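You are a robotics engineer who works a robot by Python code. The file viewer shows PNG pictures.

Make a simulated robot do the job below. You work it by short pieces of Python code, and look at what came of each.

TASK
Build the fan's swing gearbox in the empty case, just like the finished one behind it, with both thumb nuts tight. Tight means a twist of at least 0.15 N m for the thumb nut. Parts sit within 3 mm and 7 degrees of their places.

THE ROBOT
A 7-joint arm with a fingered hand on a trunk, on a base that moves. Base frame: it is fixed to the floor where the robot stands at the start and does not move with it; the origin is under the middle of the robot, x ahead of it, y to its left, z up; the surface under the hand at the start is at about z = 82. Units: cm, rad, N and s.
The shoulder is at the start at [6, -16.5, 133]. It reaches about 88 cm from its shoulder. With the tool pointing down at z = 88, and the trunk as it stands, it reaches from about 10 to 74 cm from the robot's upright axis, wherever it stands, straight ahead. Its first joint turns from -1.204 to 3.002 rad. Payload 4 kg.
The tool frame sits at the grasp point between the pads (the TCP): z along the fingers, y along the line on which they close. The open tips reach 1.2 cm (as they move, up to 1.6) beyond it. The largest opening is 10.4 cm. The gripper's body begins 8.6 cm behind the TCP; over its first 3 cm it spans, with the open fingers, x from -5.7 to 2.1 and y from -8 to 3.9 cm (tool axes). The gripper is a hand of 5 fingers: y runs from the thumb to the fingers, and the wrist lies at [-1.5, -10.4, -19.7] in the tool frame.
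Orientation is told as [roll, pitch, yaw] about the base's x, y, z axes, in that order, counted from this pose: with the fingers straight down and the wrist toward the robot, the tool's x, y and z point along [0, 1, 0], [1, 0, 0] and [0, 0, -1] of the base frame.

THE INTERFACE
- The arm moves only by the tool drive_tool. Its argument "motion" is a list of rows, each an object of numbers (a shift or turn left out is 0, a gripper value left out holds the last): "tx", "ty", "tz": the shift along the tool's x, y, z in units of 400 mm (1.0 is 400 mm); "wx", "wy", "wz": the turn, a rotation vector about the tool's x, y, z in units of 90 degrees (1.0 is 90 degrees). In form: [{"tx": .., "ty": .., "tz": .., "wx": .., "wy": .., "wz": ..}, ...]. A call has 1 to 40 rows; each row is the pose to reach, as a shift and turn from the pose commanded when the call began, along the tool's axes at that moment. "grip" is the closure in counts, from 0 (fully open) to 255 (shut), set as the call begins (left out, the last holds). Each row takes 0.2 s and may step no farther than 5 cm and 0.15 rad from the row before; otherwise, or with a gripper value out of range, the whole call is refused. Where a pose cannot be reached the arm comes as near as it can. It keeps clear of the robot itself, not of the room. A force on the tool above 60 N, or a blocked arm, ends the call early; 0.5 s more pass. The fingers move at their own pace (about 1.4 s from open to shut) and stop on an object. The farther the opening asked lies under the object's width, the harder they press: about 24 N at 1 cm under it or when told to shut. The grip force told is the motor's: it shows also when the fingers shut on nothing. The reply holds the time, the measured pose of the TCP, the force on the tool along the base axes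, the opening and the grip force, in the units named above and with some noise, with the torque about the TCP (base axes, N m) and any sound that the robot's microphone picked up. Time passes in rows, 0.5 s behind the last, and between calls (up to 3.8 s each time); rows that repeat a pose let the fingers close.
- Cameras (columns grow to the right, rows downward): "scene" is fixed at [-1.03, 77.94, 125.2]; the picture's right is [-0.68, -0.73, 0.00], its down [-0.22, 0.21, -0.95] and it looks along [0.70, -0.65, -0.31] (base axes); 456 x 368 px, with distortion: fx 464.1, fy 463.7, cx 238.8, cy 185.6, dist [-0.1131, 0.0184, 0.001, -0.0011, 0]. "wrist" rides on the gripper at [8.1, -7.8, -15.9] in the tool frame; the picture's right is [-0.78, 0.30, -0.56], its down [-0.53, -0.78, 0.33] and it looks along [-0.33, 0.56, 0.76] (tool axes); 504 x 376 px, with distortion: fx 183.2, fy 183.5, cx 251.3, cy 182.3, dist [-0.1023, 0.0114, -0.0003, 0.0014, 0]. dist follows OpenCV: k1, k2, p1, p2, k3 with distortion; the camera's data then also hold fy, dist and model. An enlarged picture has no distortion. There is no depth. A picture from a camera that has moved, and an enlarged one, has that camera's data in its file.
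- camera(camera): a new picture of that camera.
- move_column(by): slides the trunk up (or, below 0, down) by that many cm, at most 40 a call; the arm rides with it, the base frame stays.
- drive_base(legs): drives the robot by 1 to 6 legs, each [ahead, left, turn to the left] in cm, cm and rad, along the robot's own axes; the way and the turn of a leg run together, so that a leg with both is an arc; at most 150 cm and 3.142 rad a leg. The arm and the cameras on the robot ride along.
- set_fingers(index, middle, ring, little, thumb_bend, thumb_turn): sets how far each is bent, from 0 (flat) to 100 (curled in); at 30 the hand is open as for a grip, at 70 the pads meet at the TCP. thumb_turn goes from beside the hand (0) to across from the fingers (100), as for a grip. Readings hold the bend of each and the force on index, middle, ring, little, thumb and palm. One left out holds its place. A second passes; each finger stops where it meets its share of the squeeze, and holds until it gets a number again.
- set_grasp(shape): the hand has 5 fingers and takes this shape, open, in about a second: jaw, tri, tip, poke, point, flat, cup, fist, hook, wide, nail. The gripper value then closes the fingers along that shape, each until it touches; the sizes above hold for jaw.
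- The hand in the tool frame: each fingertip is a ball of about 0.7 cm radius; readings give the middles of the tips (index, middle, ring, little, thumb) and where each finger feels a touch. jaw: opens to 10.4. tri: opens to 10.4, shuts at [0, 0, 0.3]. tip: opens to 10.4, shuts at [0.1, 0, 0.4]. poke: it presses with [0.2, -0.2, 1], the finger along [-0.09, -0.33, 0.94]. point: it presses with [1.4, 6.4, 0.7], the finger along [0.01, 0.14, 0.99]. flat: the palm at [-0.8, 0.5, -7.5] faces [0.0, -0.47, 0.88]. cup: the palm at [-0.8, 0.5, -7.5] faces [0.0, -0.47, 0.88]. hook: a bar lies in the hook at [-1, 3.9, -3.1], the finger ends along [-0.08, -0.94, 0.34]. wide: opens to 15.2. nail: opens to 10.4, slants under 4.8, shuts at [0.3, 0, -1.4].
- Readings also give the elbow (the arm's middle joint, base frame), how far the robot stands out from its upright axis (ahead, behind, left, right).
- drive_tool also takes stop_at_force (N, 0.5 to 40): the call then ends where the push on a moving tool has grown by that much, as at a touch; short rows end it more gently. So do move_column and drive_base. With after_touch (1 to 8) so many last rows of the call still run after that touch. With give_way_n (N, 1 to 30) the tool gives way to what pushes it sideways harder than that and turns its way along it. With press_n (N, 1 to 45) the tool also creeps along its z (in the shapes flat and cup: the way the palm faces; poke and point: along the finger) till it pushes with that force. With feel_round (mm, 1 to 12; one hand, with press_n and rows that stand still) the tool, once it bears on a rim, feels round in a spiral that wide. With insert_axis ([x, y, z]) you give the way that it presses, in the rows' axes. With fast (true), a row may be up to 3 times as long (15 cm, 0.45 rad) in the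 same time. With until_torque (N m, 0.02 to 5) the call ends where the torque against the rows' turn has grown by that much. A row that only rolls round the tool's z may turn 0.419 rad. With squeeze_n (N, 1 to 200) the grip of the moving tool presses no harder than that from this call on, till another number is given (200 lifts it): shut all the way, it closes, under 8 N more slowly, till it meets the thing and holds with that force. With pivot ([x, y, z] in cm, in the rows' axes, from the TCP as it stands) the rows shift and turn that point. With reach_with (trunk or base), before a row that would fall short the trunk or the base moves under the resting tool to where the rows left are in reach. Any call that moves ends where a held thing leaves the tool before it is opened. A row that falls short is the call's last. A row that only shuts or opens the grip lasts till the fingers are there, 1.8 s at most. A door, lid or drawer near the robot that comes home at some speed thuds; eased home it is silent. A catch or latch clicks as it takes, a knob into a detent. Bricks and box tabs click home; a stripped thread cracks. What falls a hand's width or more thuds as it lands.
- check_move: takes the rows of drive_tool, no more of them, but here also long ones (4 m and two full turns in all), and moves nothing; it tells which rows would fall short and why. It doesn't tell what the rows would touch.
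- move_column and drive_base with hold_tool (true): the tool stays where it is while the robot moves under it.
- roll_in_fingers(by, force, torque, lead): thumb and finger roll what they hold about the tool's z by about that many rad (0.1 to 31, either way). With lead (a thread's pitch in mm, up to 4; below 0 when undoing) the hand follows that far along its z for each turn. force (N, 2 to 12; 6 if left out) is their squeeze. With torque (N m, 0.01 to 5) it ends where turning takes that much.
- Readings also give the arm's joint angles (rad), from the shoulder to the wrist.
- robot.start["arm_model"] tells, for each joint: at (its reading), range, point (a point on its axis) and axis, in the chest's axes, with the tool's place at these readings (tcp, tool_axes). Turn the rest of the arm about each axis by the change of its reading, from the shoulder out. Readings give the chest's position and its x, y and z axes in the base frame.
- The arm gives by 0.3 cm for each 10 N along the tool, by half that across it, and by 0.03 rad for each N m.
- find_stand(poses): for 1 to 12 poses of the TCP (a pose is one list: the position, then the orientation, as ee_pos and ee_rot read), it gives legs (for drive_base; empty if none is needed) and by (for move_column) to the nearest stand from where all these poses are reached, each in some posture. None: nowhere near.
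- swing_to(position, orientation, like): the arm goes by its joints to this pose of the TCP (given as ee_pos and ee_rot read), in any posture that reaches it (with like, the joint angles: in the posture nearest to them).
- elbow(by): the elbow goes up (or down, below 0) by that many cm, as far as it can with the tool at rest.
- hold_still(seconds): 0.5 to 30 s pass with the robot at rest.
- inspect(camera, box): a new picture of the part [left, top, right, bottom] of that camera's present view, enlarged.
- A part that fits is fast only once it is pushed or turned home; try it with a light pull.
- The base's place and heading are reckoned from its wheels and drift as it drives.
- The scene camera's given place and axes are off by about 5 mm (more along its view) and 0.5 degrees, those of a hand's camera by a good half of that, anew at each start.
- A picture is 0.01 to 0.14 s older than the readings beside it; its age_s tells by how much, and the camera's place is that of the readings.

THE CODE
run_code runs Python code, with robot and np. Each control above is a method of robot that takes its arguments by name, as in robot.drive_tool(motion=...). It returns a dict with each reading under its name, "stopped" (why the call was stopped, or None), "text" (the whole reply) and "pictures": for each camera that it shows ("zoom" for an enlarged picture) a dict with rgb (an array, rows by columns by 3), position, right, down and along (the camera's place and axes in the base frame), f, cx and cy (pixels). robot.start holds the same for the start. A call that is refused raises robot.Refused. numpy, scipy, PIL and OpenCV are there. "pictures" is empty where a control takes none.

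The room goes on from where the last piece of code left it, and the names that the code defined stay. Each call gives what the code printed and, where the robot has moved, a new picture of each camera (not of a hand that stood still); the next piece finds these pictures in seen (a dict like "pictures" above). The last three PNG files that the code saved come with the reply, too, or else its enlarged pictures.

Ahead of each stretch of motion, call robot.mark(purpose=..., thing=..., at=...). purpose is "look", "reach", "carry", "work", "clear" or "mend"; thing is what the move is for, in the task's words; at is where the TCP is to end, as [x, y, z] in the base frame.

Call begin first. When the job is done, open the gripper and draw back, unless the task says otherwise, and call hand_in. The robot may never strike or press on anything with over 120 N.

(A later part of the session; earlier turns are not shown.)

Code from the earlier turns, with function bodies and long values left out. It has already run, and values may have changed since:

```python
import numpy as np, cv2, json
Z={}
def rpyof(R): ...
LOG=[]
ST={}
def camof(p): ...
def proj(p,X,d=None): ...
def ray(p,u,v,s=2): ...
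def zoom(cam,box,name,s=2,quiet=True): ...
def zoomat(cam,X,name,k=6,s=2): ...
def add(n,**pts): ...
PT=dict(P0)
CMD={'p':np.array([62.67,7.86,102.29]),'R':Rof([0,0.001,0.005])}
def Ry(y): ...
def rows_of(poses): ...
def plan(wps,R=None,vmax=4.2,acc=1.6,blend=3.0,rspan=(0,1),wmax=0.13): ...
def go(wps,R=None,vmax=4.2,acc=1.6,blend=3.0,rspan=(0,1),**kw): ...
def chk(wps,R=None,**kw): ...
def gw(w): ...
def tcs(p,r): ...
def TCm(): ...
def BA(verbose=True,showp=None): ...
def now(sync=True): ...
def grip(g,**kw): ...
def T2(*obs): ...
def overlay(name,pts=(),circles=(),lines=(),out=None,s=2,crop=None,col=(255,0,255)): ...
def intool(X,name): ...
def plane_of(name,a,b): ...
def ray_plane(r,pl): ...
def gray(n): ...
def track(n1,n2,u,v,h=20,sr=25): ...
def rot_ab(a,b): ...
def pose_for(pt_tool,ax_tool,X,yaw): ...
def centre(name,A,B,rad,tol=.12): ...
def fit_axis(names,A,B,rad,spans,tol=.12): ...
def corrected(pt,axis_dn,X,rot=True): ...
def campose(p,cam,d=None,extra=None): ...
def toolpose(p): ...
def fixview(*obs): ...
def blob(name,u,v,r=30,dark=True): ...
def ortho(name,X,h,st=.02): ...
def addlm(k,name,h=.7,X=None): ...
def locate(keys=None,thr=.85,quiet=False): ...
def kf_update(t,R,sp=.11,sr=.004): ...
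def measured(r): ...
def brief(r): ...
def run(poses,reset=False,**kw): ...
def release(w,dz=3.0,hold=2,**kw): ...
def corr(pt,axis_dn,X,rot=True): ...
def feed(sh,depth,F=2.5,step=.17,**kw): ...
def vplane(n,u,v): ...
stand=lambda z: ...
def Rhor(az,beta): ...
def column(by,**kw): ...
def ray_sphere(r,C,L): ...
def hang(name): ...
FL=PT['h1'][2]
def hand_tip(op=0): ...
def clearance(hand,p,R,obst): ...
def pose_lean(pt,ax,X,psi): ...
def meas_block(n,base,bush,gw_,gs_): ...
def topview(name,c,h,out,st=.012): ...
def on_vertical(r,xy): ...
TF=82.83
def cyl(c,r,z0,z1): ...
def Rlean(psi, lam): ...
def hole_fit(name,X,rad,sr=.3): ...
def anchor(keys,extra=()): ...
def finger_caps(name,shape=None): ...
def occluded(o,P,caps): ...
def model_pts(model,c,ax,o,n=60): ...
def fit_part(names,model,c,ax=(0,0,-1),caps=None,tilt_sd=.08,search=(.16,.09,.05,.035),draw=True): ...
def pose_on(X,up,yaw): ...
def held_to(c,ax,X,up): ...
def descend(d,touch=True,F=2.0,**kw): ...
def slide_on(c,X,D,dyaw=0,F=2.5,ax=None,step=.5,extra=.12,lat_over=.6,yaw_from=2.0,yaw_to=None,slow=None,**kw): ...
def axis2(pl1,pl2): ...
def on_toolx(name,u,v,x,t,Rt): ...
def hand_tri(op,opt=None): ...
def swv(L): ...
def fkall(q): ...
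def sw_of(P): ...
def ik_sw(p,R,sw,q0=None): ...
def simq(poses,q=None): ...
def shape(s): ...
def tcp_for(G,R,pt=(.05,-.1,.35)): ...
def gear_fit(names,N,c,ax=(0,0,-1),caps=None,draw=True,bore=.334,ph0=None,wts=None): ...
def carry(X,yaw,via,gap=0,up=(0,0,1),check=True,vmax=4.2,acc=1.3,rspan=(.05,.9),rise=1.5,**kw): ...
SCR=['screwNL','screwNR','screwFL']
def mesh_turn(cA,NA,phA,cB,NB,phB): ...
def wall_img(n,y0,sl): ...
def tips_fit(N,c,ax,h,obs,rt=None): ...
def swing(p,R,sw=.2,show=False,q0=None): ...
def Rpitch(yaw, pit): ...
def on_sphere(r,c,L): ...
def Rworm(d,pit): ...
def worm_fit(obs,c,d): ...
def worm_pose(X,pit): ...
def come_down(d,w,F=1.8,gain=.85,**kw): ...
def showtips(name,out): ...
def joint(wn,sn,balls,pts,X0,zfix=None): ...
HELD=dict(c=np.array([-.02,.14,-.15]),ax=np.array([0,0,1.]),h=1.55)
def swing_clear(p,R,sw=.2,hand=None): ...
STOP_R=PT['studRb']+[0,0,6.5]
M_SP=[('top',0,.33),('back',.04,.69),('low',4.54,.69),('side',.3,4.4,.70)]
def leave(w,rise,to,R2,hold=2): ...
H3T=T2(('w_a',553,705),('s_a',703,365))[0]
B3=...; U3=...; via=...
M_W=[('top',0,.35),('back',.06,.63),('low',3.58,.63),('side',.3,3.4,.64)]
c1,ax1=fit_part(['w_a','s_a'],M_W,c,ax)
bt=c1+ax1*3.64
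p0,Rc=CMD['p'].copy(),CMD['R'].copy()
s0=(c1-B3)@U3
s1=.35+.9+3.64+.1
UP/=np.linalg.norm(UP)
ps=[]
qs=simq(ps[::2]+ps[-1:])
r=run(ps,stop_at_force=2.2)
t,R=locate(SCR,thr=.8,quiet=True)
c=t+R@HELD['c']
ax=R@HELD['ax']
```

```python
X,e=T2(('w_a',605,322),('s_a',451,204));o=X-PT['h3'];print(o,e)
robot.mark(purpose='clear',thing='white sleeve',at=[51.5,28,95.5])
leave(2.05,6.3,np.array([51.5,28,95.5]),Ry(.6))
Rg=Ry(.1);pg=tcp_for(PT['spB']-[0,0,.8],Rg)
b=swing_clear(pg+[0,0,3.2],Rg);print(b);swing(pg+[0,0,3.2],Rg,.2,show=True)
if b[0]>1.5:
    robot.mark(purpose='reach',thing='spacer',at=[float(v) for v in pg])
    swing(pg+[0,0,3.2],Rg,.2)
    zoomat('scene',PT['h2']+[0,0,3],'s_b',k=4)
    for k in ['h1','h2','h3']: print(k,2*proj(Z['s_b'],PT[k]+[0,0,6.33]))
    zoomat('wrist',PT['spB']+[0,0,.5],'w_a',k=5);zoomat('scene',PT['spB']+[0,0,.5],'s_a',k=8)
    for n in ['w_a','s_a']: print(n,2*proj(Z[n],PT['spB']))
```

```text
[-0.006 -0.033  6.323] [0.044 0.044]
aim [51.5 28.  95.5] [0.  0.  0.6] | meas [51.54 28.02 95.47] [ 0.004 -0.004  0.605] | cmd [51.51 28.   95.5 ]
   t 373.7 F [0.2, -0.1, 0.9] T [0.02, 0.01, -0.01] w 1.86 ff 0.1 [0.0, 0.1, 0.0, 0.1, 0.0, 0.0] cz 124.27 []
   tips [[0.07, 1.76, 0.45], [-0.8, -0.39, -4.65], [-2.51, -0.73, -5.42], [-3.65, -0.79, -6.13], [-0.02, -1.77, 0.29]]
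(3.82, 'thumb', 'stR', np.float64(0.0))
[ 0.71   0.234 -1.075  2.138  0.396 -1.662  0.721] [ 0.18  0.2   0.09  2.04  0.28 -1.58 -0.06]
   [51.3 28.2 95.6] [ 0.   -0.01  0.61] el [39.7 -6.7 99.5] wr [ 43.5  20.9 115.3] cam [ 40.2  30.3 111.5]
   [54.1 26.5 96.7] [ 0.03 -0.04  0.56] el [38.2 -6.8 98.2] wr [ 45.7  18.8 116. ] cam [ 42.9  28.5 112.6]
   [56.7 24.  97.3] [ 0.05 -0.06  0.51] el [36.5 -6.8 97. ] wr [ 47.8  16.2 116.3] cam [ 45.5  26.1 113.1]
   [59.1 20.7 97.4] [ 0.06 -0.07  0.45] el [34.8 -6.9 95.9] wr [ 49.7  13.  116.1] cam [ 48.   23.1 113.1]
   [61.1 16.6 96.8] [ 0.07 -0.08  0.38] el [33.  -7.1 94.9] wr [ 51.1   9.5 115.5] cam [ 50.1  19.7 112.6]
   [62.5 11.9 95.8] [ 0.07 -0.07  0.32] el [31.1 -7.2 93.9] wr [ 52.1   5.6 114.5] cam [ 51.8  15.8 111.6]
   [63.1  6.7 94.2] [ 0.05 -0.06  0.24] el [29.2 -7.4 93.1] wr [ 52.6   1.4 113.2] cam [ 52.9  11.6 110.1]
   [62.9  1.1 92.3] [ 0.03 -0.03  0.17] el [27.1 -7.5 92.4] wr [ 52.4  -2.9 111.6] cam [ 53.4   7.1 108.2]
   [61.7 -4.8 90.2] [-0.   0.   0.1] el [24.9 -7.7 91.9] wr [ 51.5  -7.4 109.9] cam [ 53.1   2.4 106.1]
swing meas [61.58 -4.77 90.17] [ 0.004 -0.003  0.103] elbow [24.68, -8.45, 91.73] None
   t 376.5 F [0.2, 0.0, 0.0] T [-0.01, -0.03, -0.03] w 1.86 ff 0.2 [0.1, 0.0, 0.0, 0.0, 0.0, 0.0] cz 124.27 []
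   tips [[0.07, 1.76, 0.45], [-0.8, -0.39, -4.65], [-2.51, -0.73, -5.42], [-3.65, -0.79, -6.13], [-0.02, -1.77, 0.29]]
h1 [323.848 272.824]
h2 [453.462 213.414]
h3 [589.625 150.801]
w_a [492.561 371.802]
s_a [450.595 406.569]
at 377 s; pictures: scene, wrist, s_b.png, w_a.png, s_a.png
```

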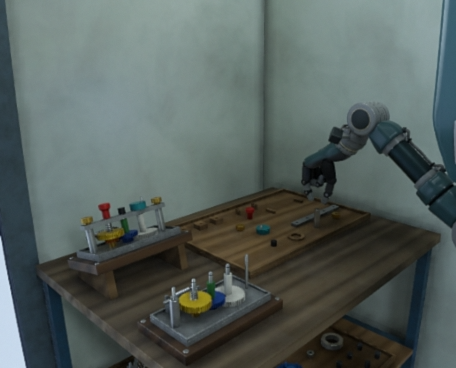

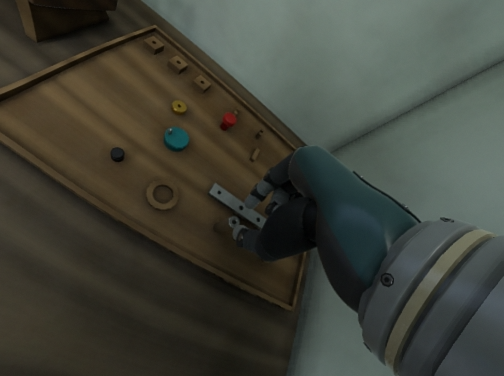

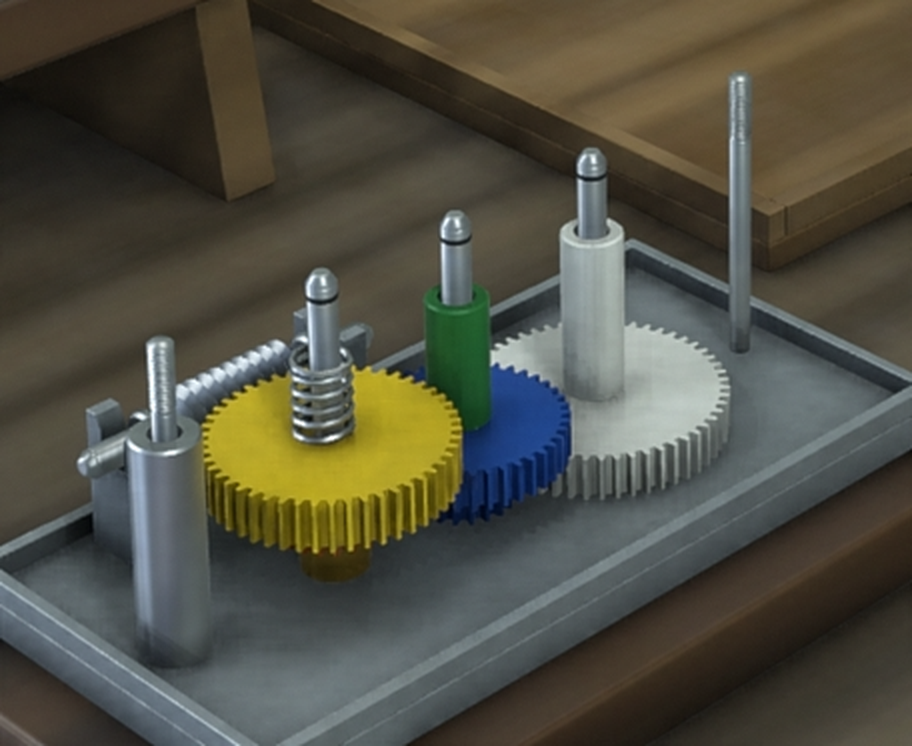

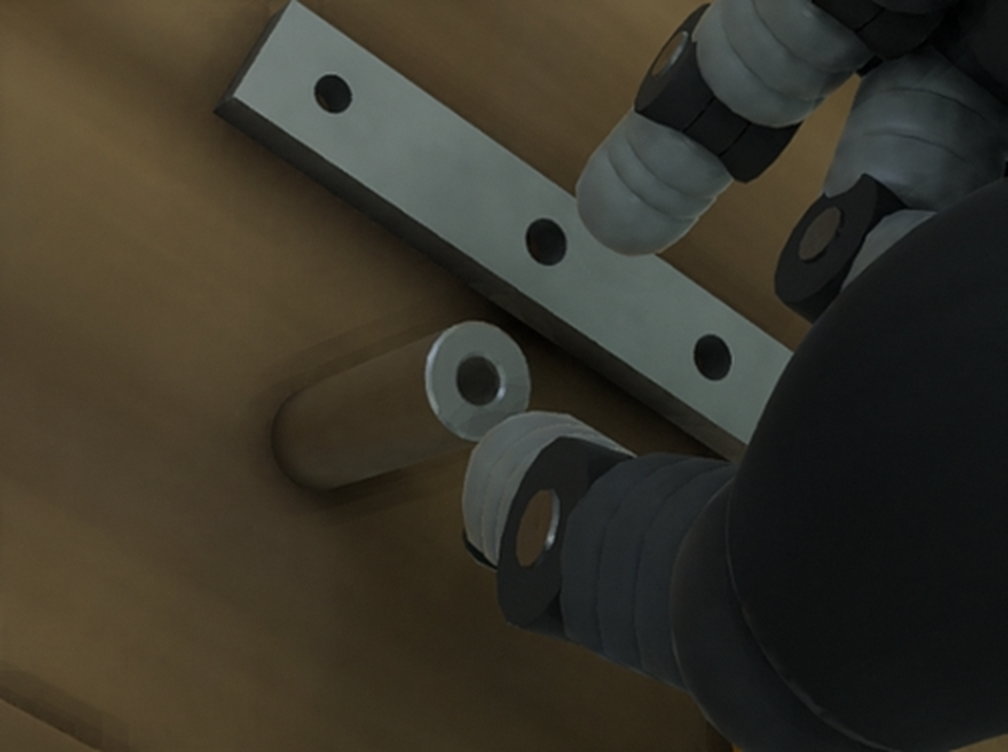

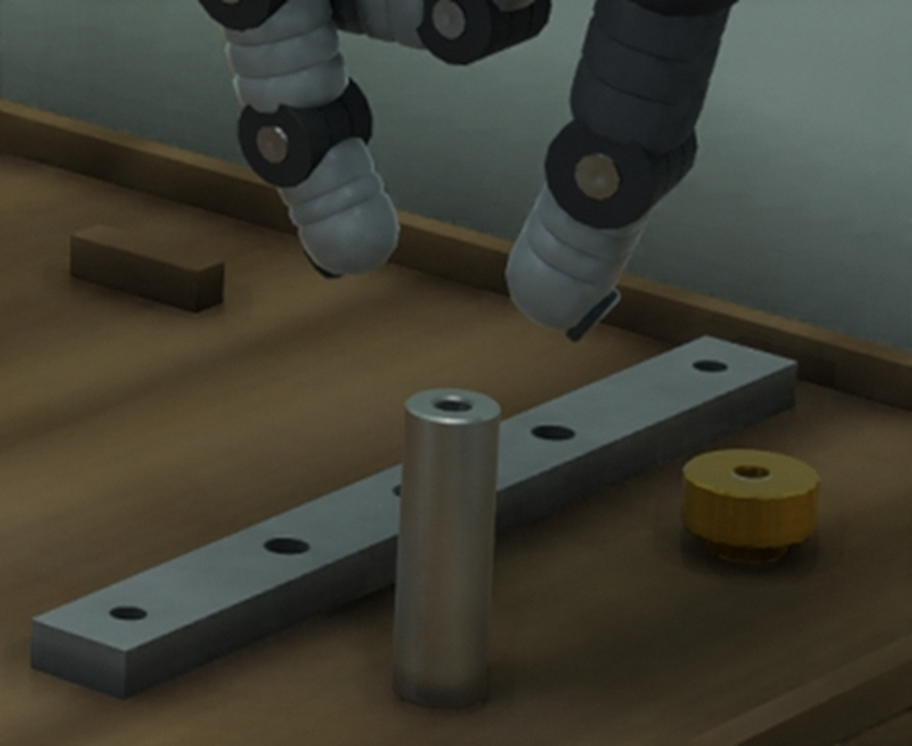

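```python
t,R,X,P,Bt=joint('w_a','s_a',[(0,(633,198),(352,228)),(4,(535,484),(562,272))],[(87.42,(478,379),(453,405))],PT['spB'])
print(intool(X,'w_a'));PT['spB']=X.copy()
d=tcp_for(X-[0,0,.8],R,(.05,-.08,.35))-t;print(d)
come_down(d,2.45,gain=1.0)
zoomat('wrist',PT['spB']+[0,0,-.8],'w_a',k=5);zoomat('scene',PT['spB']+[0,0,-.3],'s_a',k=8)
for n in ['w_a','s_a']: print(n,2*proj(Z[n],PT['spB']))
```

```text
tool [61.66 -4.77 90.25] part [61.53 -4.77 87.45] balls [[0.04, 1.66, 0.43], [0.08, -1.82, 0.29]] part in tool [ 0.01 -0.13  0.36] contact z 89.89 rms 0.59
[ 0.    -0.136  2.799]
[-0.043 -0.045 -3.25 ]
aim [61.66 -4.88 86.91] [0.  0.  0.1] | meas [61.55 -4.82 86.89] [ 0.005 -0.002  0.103] | cmd [61.62 -4.86 86.91]
   t 378.6 F [0.3, 0.8, 0.1] T [-0.03, 0.01, -0.02] w 2.2 ff 0.0 [0.0, 0.1, 0.0, 0.1, 0.0, 0.0] cz 124.27 []
   tips [[0.05, 1.92, 0.4], [-0.77, -0.32, -4.77], [-2.51, -0.73, -5.42], [-3.65, -0.79, -6.13], [-0.05, -1.97, 0.33]]
w_a [551.695 355.746]
s_a [452.815 357.923]
at 379 s; pictures: scene, wrist, w_a.png, s_a.png
```

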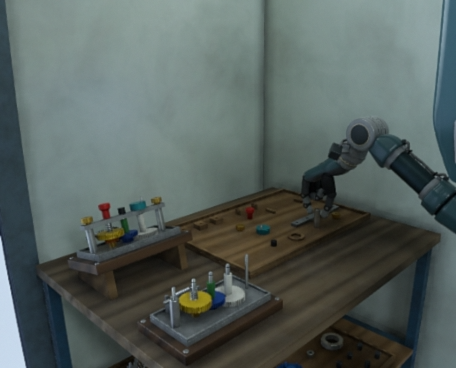

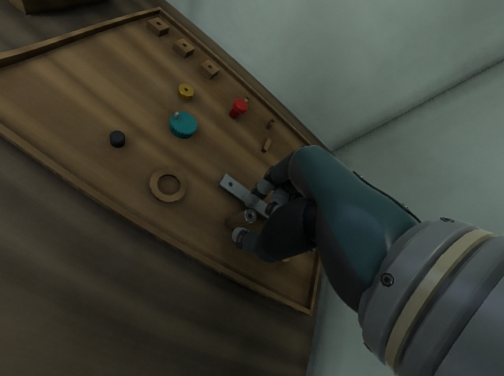

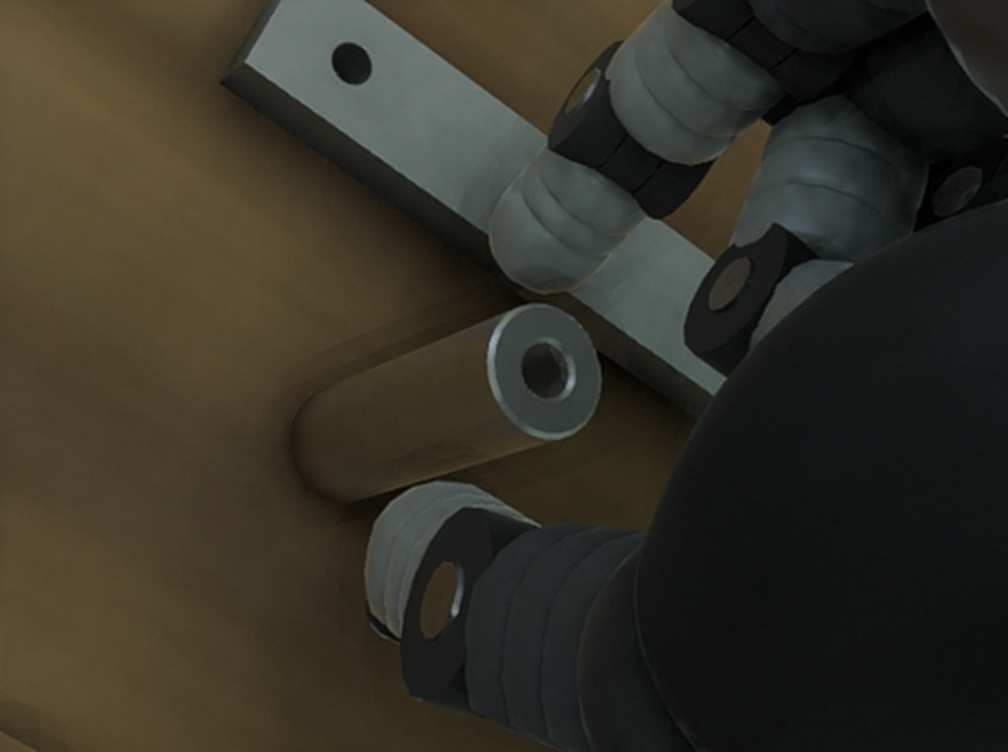

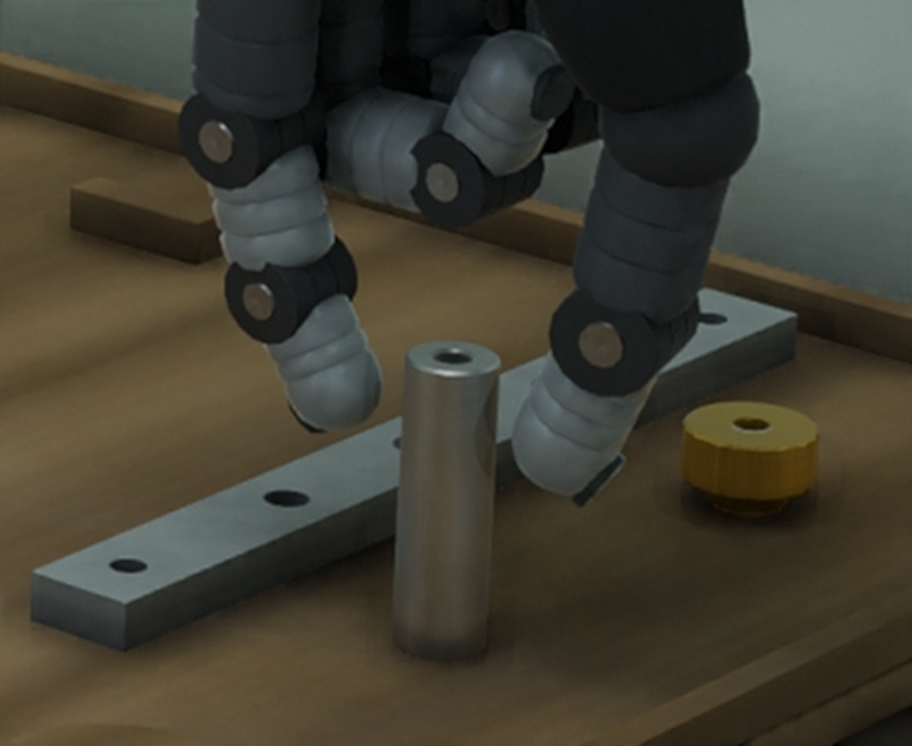

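```python
t,R,X,P,Bt=joint('w_a','s_a',[(0,(545,236),(335,384)),(4,(437,554),(569,438))],[(87.42,(546,369),(453,357))],PT['spB'])
Pt=intool(X,'w_a');print(Pt)
if abs(P[0]-.05)<.07 and abs(P[1]+.1)<.2:
    grip(255,squeeze_n=4.5)
    zoomat('wrist',PT['spB']+[0,0,-1.8],'w_a',k=5);zoomat('scene',PT['spB']+[0,0,-1.5],'s_a',k=8)
    HELD.update(c=np.array([Pt[0],-.08,Pt[2]+.08]),ax=np.array([0,-.04,1.]),h=4.6)
    p0=CMD['p'].copy();via=[p0+[0,0,7.5],np.array([54,18,97.3])]
    carry(STOP_R,.7,via,gap=.6,check=True,rspan=(.12,.9))
```

```text
tool [61.58 -4.77 87.01] part [61.56 -4.81 87.44] balls [[0.07, 1.8, 0.41], [0.08, -2.01, 0.31]] part in tool [-0.04 -0.02  0.36] contact z 86.65 rms 0.91
[-0.037 -0.017 -0.431]
at 379 s; pictures: none, as the robot has not moved
```

```python
run([(CMD['p']+CMD['R']@[-.09,.03,.03],CMD['R'])],stop_at_force=2)
zoomat('wrist',PT['spB']+[0,0,-.8],'w_a',k=5);zoomat('scene',PT['spB']+[0,0,-.3],'s_a',k=8)
for n in ['w_a','s_a']: print(n,2*proj(Z[n],PT['spB']))
```

```text
aim [61.66 -4.95 86.88] [ 0.002 -0.001  0.101] | meas [61.74 -4.94 86.82] [ 0.004 -0.004  0.102] | cmd [61.66 -4.95 86.88]
   t 379.1 F [0.2, -0.3, 0.4] T [0.03, -0.03, 0.02] w 2.2 ff 0.1 [0.1, 0.0, 0.0, 0.0, 0.0, 0.1] cz 124.27 []
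   tips [[0.05, 1.92, 0.4], [-0.77, -0.32, -4.77], [-2.51, -0.73, -5.42], [-3.65, -0.79, -6.13], [-0.05, -1.97, 0.33]]
w_a [549.799 350.284]
s_a [452.815 357.923]
at 379 s; pictures: scene, wrist, w_a.png, s_a.png
```

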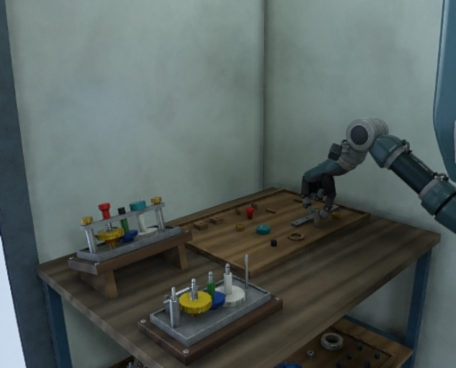

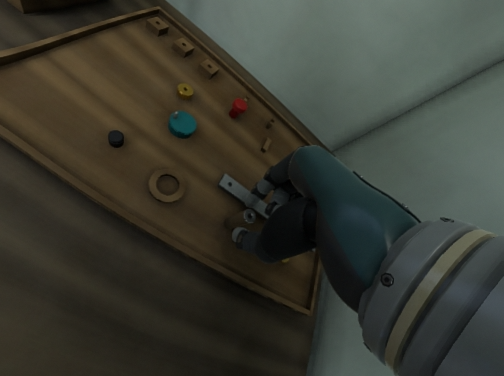

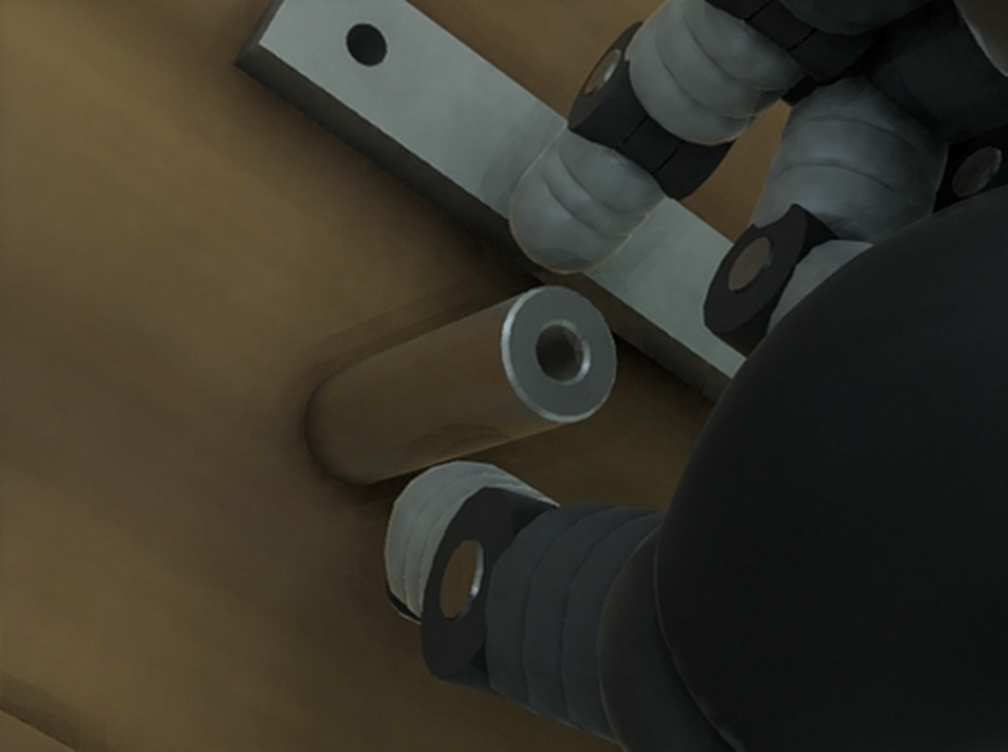

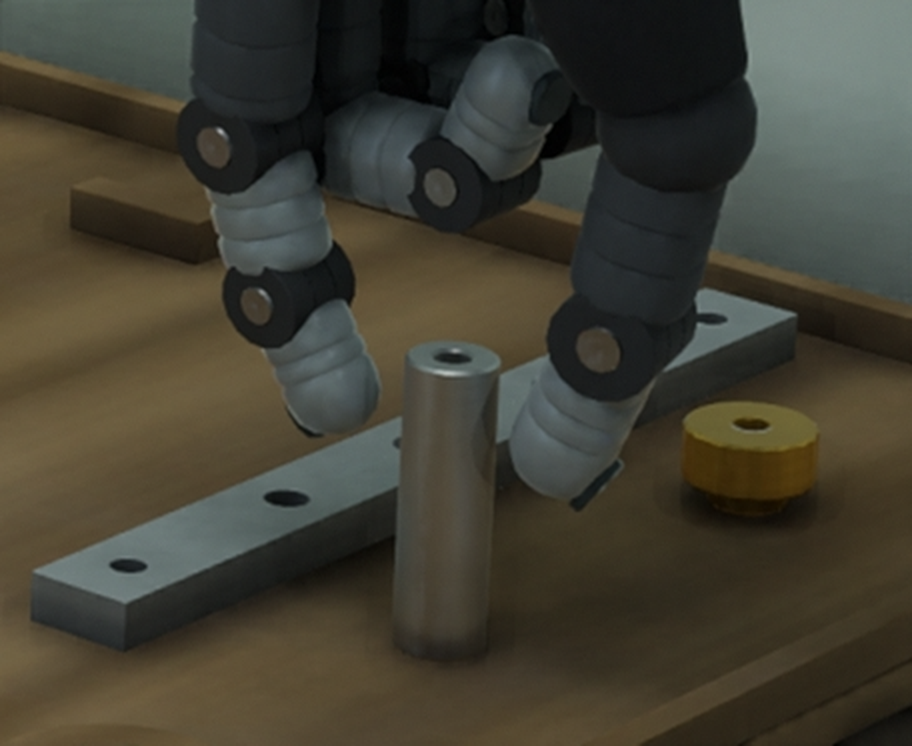

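```python
t,R,X,P,Bt=joint('w_a','s_a',[(0,(566,216),(333,388)),(4,(457,533),(567,443))],[(87.42,(561,352),(453,357))],PT['spB'])
Pt=intool(X,'w_a');print(Pt)
if abs(P[0]-.06)<.07 and abs(P[1]+.1)<.2:
    grip(255,squeeze_n=4.5)
    zoomat('wrist',PT['spB']+[0,0,-1.8],'w_a',k=5);zoomat('scene',PT['spB']+[0,0,-1.5],'s_a',k=8)
    HELD.update(c=np.array([Pt[0],-.08,Pt[2]+.08]),ax=np.array([0,-.04,1.]),h=4.6)
    p0=CMD['p'].copy();via=[p0+[0,0,7.5],np.array([54,18,97.3])]
    carry(STOP_R,.7,via,gap=.6,check=True,rspan=(.12,.9))
```

```text
tool [61.74 -4.93 86.86] part [61.59 -4.86 87.42] balls [[0.06, 1.82, 0.41], [0.08, -2.0, 0.31]] part in tool [ 0.08 -0.14  0.36] contact z 86.5 rms 0.93
[ 0.08  -0.135 -0.566]
aim [61.66 -4.95 86.88] [ 0.002 -0.001  0.101] | meas [61.74 -4.96 86.82] [ 0.004 -0.004  0.102] | cmd [61.66 -4.95 86.88]
   t 380.4 F [0.6, 0.3, 0.3] T [0.05, 0.01, 0.01] w 0.76 ff 4.2 [4.6, 0.0, 0.1, 0.0, 4.7, 0.0] cz 124.27 ['mean force: [0.19, -0.11, 0.43]', 'touch: [[0.02, 0.58, 0.41], -, -, -, [0.09, -0.62, 0.33]]']
   tips [[0.09, 1.06, 0.36], [-0.8, -0.35, -5.17], [-2.43, -0.76, -5.98], [-3.63, -0.74, -6.46], [0.0, -1.32, 0.37]]
rows 14 elbow y min -8.7 z min 91.6 q end [ 0.26 -0.11 -0.71  2.16  0.05 -1.75  0.08]
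every row is in reach
fingertips at the last pose, as now bent (base frame): [[51.0, 29.8, 95.4], [50.3, 28.0, 100.8], [51.1, 26.5, 101.6], [51.7, 25.5, 102.2], [49.3, 28.2, 95.4]]
at 380 s; pictures: scene, wrist, w_a.png, s_a.png
```

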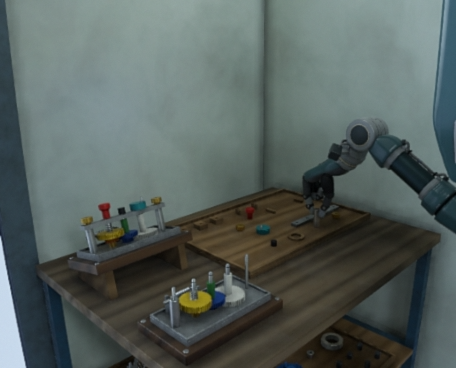

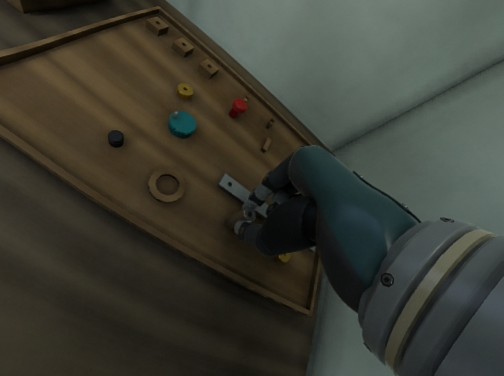

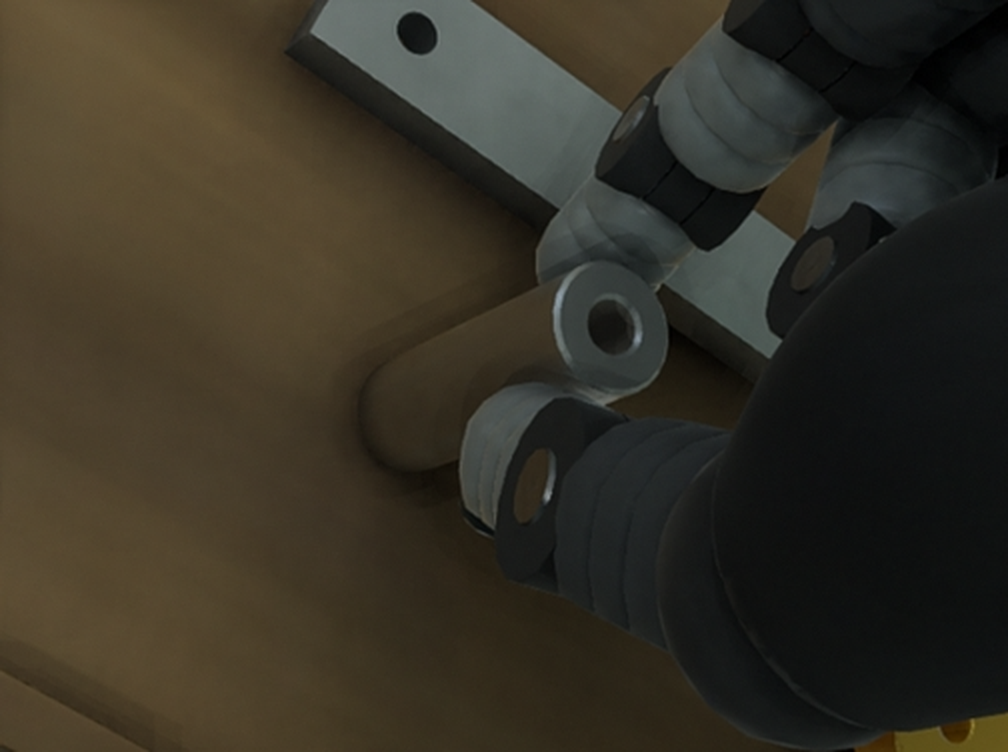

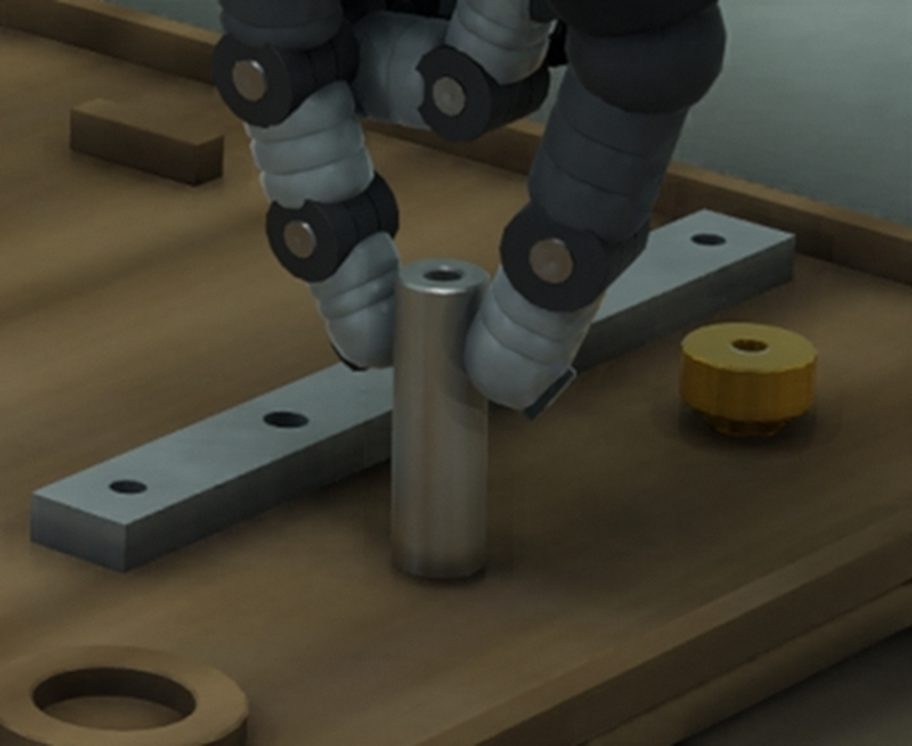

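```python
HELD.update(c=np.array([.08,-.02,-.5]),ax=np.array([0,-.03,1.]),h=4.6)
robot.mark(purpose='carry',thing='spacer',at=[50.1,29.0,88.7])
carry(STOP_R,.7,via,gap=.6,check=False,rspan=(.12,.9))
t,R=locate(SCR,thr=.8,quiet=True)
c=t+R@HELD['c'];ax=R@HELD['ax']
zoomat('wrist',c+ax*2.8,'w_a',k=5);zoomat('scene',c+ax*2.8,'s_a',k=6)
c1,ax1=fit_part(['w_a','s_a'],M_SP,c,ax)
print('bottom',c1+ax1*4.6-STOP_R,'top',c1-STOP_R,2*proj(Z['s_a'],STOP_R),2*proj(Z['w_a'],PT['studRb']))
```

```text
rows 14 elbow y min -8.7 z min 91.6 q end [ 0.27 -0.11 -0.71  2.16  0.06 -1.76  0.08]
aim [50.1  28.93 95.79] [ 0.   -0.03  0.7 ] | meas [50.07 28.82 95.82] [ 0.001 -0.031  0.7  ] | cmd [50.08 28.89 95.81]
   t 383.7 F [-0.2, -0.6, 0.2] T [0.02, -0.04, 0.03] w 0.7 ff 3.5 [4.5, 0.0, 0.0, 0.0, 4.5, 0.0] cz 124.24 ['touch: [[0.02, 0.7, 0.39], -, -, -, [0.1, -0.55, 0.29]]']
   tips [[0.09, 1.06, 0.36], [-0.85, -0.26, -5.53], [-2.49, -0.59, -6.32], [-3.6, -0.71, -6.84], [0.02, -1.2, 0.22]]
  used ['screwNL', 'screwNR', 'screwFL'] view 156 [0.0236, -0.031, 0.0101, -0.0017, -0.0003, 0.002] res [-1.0, -0.1, 0.6, -0.3, 0.5, 0.6]
  tool [50.083 28.806 95.785] [-0.    -0.031  0.701]
  fit [50.01  28.911 96.39 ] axis [ 0.004 -0.014 -1.   ] tilt deg 0.8 n [127, 133] inl 0.94
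bottom [ 0.004 -0.126  0.707] top [-0.015 -0.061  5.307] [449.557 536.708] [207.634 476.422]
at 384 s; pictures: scene, wrist, w_a.png, s_a.png
```

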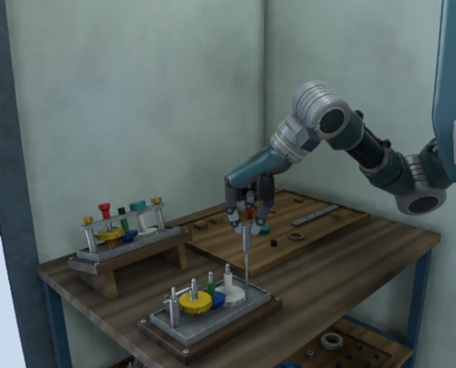

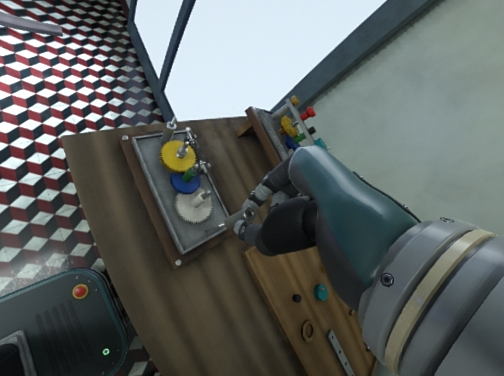

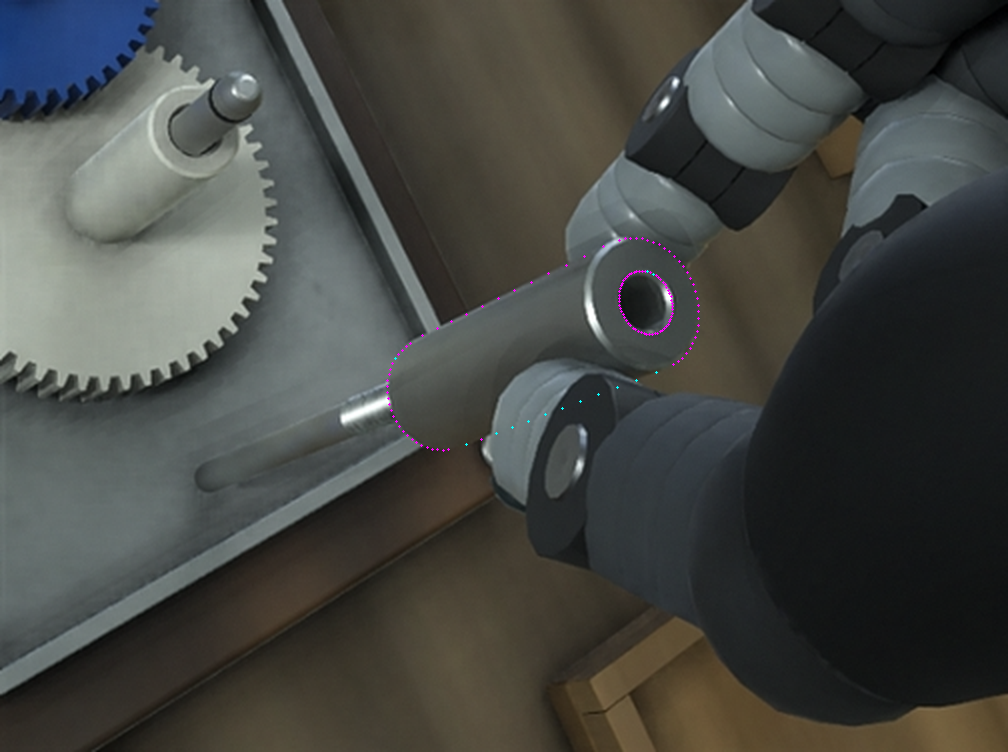

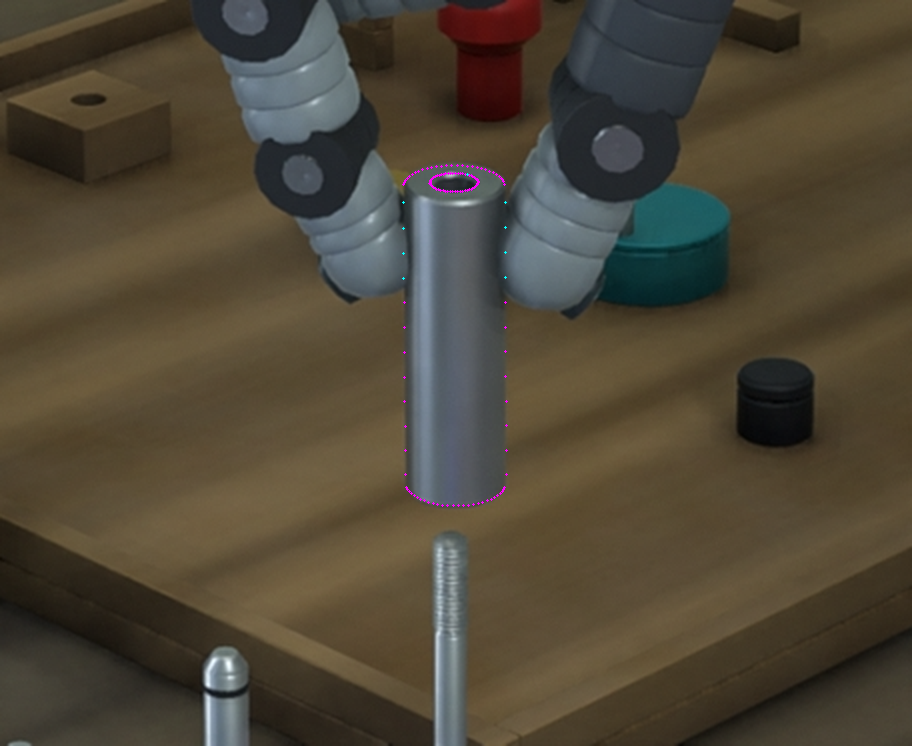

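```python
print('h3',T2(('w_a',245,87),('s_a',226,652))[0]-PT['h3'])
r=slide_on(c1,PT['studRb']+[0,.02,0],c1[2]-4.6-FL,F=2.2,ax=ax1,lat_over=.4,extra=0,step=.5)
print(r['stopped'])
t,R=locate(SCR,thr=.8,quiet=True)
c=t+R@HELD['c'];ax=R@HELD['ax'];print(c-PT['studRb'])
zoomat('wrist',c+ax*1.8,'w_a',k=4);zoomat('scene',c+ax*1.8,'s_a',k=5)
```

```text
h3 [-0.041 -0.022  6.332]
aim [50.09 28.98 88.66] [ 0.014 -0.036  0.7  ] | meas [50.19 28.97 88.71] [ 0.012 -0.031  0.701] | cmd [50.12 28.97 88.66]
   t 388.0 F [0.8, -0.7, -0.6] T [0.02, 0.04, 0.03] w 0.68 ff 4.1 [4.4, 0.0, 0.0, 0.0, 4.9, 0.1] cz 124.24 ['touch: [[-0.01, 0.67, 0.41], -, -, -, [0.16, -0.68, 0.42]]']
   tips [[0.09, 1.06, 0.36], [-0.85, -0.26, -5.53], [-2.49, -0.59, -6.32], [-3.6, -0.71, -6.84], [0.02, -1.2, 0.22]]
None
  used ['screwNL', 'screwNR'] view 157 [-0.0415, -0.1231, 0.056, -0.0021, 0.0006, -0.0005] res [-0.1, -0.2, 0.2, 0.4]
  tool [50.165 28.931 88.699] [ 0.01  -0.029  0.701]
[ 0.065 -0.006  4.616]
at 388 s; pictures: scene, wrist, w_a.png, s_a.png
```

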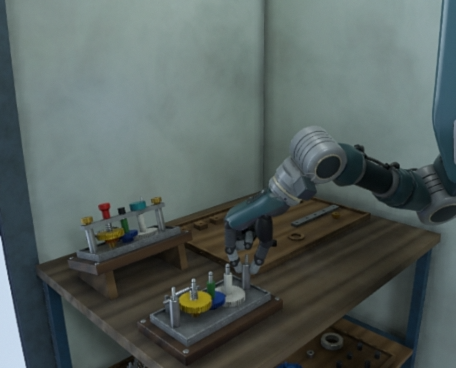

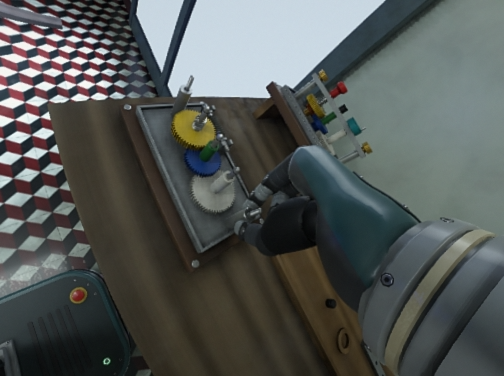

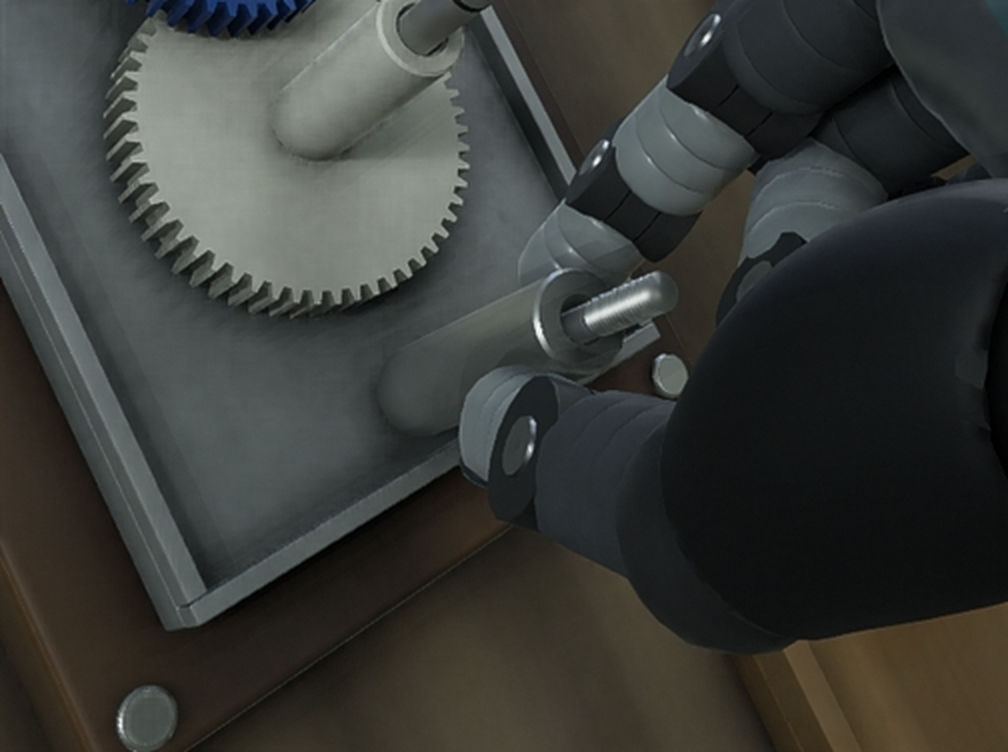

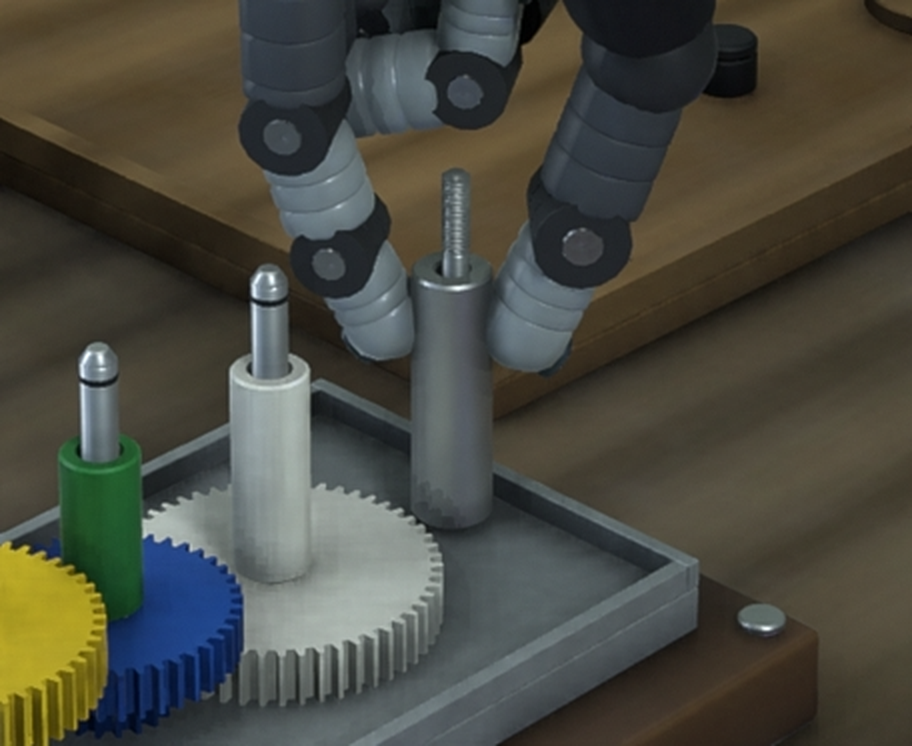

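```python
robot.mark(purpose='clear',thing='spacer',at=[52,24,95])
leave(2.1,6.3,np.array([52,24,95]),Ry(.55))
BC=(PT['b1']+PT['b5'])/2;dv=PT['b1']-PT['b5'];byaw=np.arctan2(-dv[0],dv[1]);print(BC,byaw,np.linalg.norm(dv),np.linalg.norm(PT['studLb']-PT['studRb']))
Rg=Rpitch(byaw,.03);pg=tcp_for(np.r_[BC[:2],TF+.86],Rg,(0,-.08,.35));print(pg)
b=swing_clear(pg+[0,0,3.0],Rg);print(b)
if b[0]>1.5:
    robot.mark(purpose='reach',thing='bridge',at=[float(v) for v in pg])
    swing(pg+[0,0,3.0],Rg,.2);shape('tri')
    t,R=anchor(['b1','b2','b4','b5','sh2b','sh3b'])
    zoomat('scene',PT['h2']+[0,0,3],'s_b',k=4)
    zoomat('wrist',BC+[0,2,1],'w_a',k=3);zoomat('scene',BC+[0,0,1],'s_a',k=6)
```

```text
aim [52. 24. 95.] [0.   0.   0.55] | meas [52.08 24.04 95.02] [-0.    -0.004  0.55 ] | cmd [52.02 24.01 95.01]
   t 391.5 F [0.8, 0.3, -0.2] T [-0.02, -0.01, 0.03] w 2.11 ff 0.1 [0.0, 0.1, 0.0, 0.1, 0.0, 0.1] cz 124.24 []
   tips [[0.06, 1.69, 0.44], [-0.86, -0.43, -4.67], [-2.53, -0.69, -5.58], [-3.6, -0.8, -6.14], [0.0, -1.89, 0.33]]
[65.838 -9.967 83.648] 0.038484348332621106 15.285179499492523 15.315066494139431
[65.928 -9.963 84.037]
(5.23, 'index', 'stR', np.float64(0.0))
swing meas [65.79 -9.9  87.02] [0.002 0.028 0.043] elbow [26.9, -9.16, 92.95] None
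   t 394.0 F [0.4, 0.7, 0.5] T [0.02, -0.01, -0.03] w 2.11 ff 0.1 [0.1, 0.0, 0.0, 0.0, 0.0, 0.0] cz 124.11 []
   tips [[0.06, 1.69, 0.44], [-0.86, -0.43, -4.67], [-2.53, -0.69, -5.58], [-3.6, -0.8, -6.14], [0.0, -1.89, 0.33]]
   t 394.9 F [-0.9, -0.8, -0.5] T [0.01, 0.04, 0.0] w 9.38 ff 0.0 [0.0, 0.0, 0.0, 0.0, 0.1, 0.0] cz 124.11 []
   tips [[0.76, 5.82, 0.33], [-0.92, 5.55, 0.41], [-2.53, -0.69, -5.58], [-3.6, -0.8, -6.14], [-0.02, -5.82, 0.12]]
   b1 [-0.27  0.  ] 0.286 0.58 0.004 True
   b2 [-0.28 -0.  ] 0.355 0.6 0.004 True
   b4 [-0.28  0.  ] 0.354 0.56 0.004 True
   b5 [-0.09  0.14] 0.297 0.1 0.041 False
   sh2b [-0.35 -0.08] 0.354 0.5 0.006 True
   sh3b [-0.31 -0.06] 0.355 0.52 0.006 True
view 160 [0.1962, 0.0002, -0.0114, 0.0, -0.0036, 0.0005] res [0.1, 0.6, 0.2, -1.0, -0.2, -0.1, 0.8, -0.4, -0.8, 0.5]
  tool [65.993 -9.939 87.062] [0.001 0.026 0.043] cmd [65.928 -9.963 87.037]
at 398 s; pictures: scene, wrist, s_b.png, w_a.png, s_a.png
```

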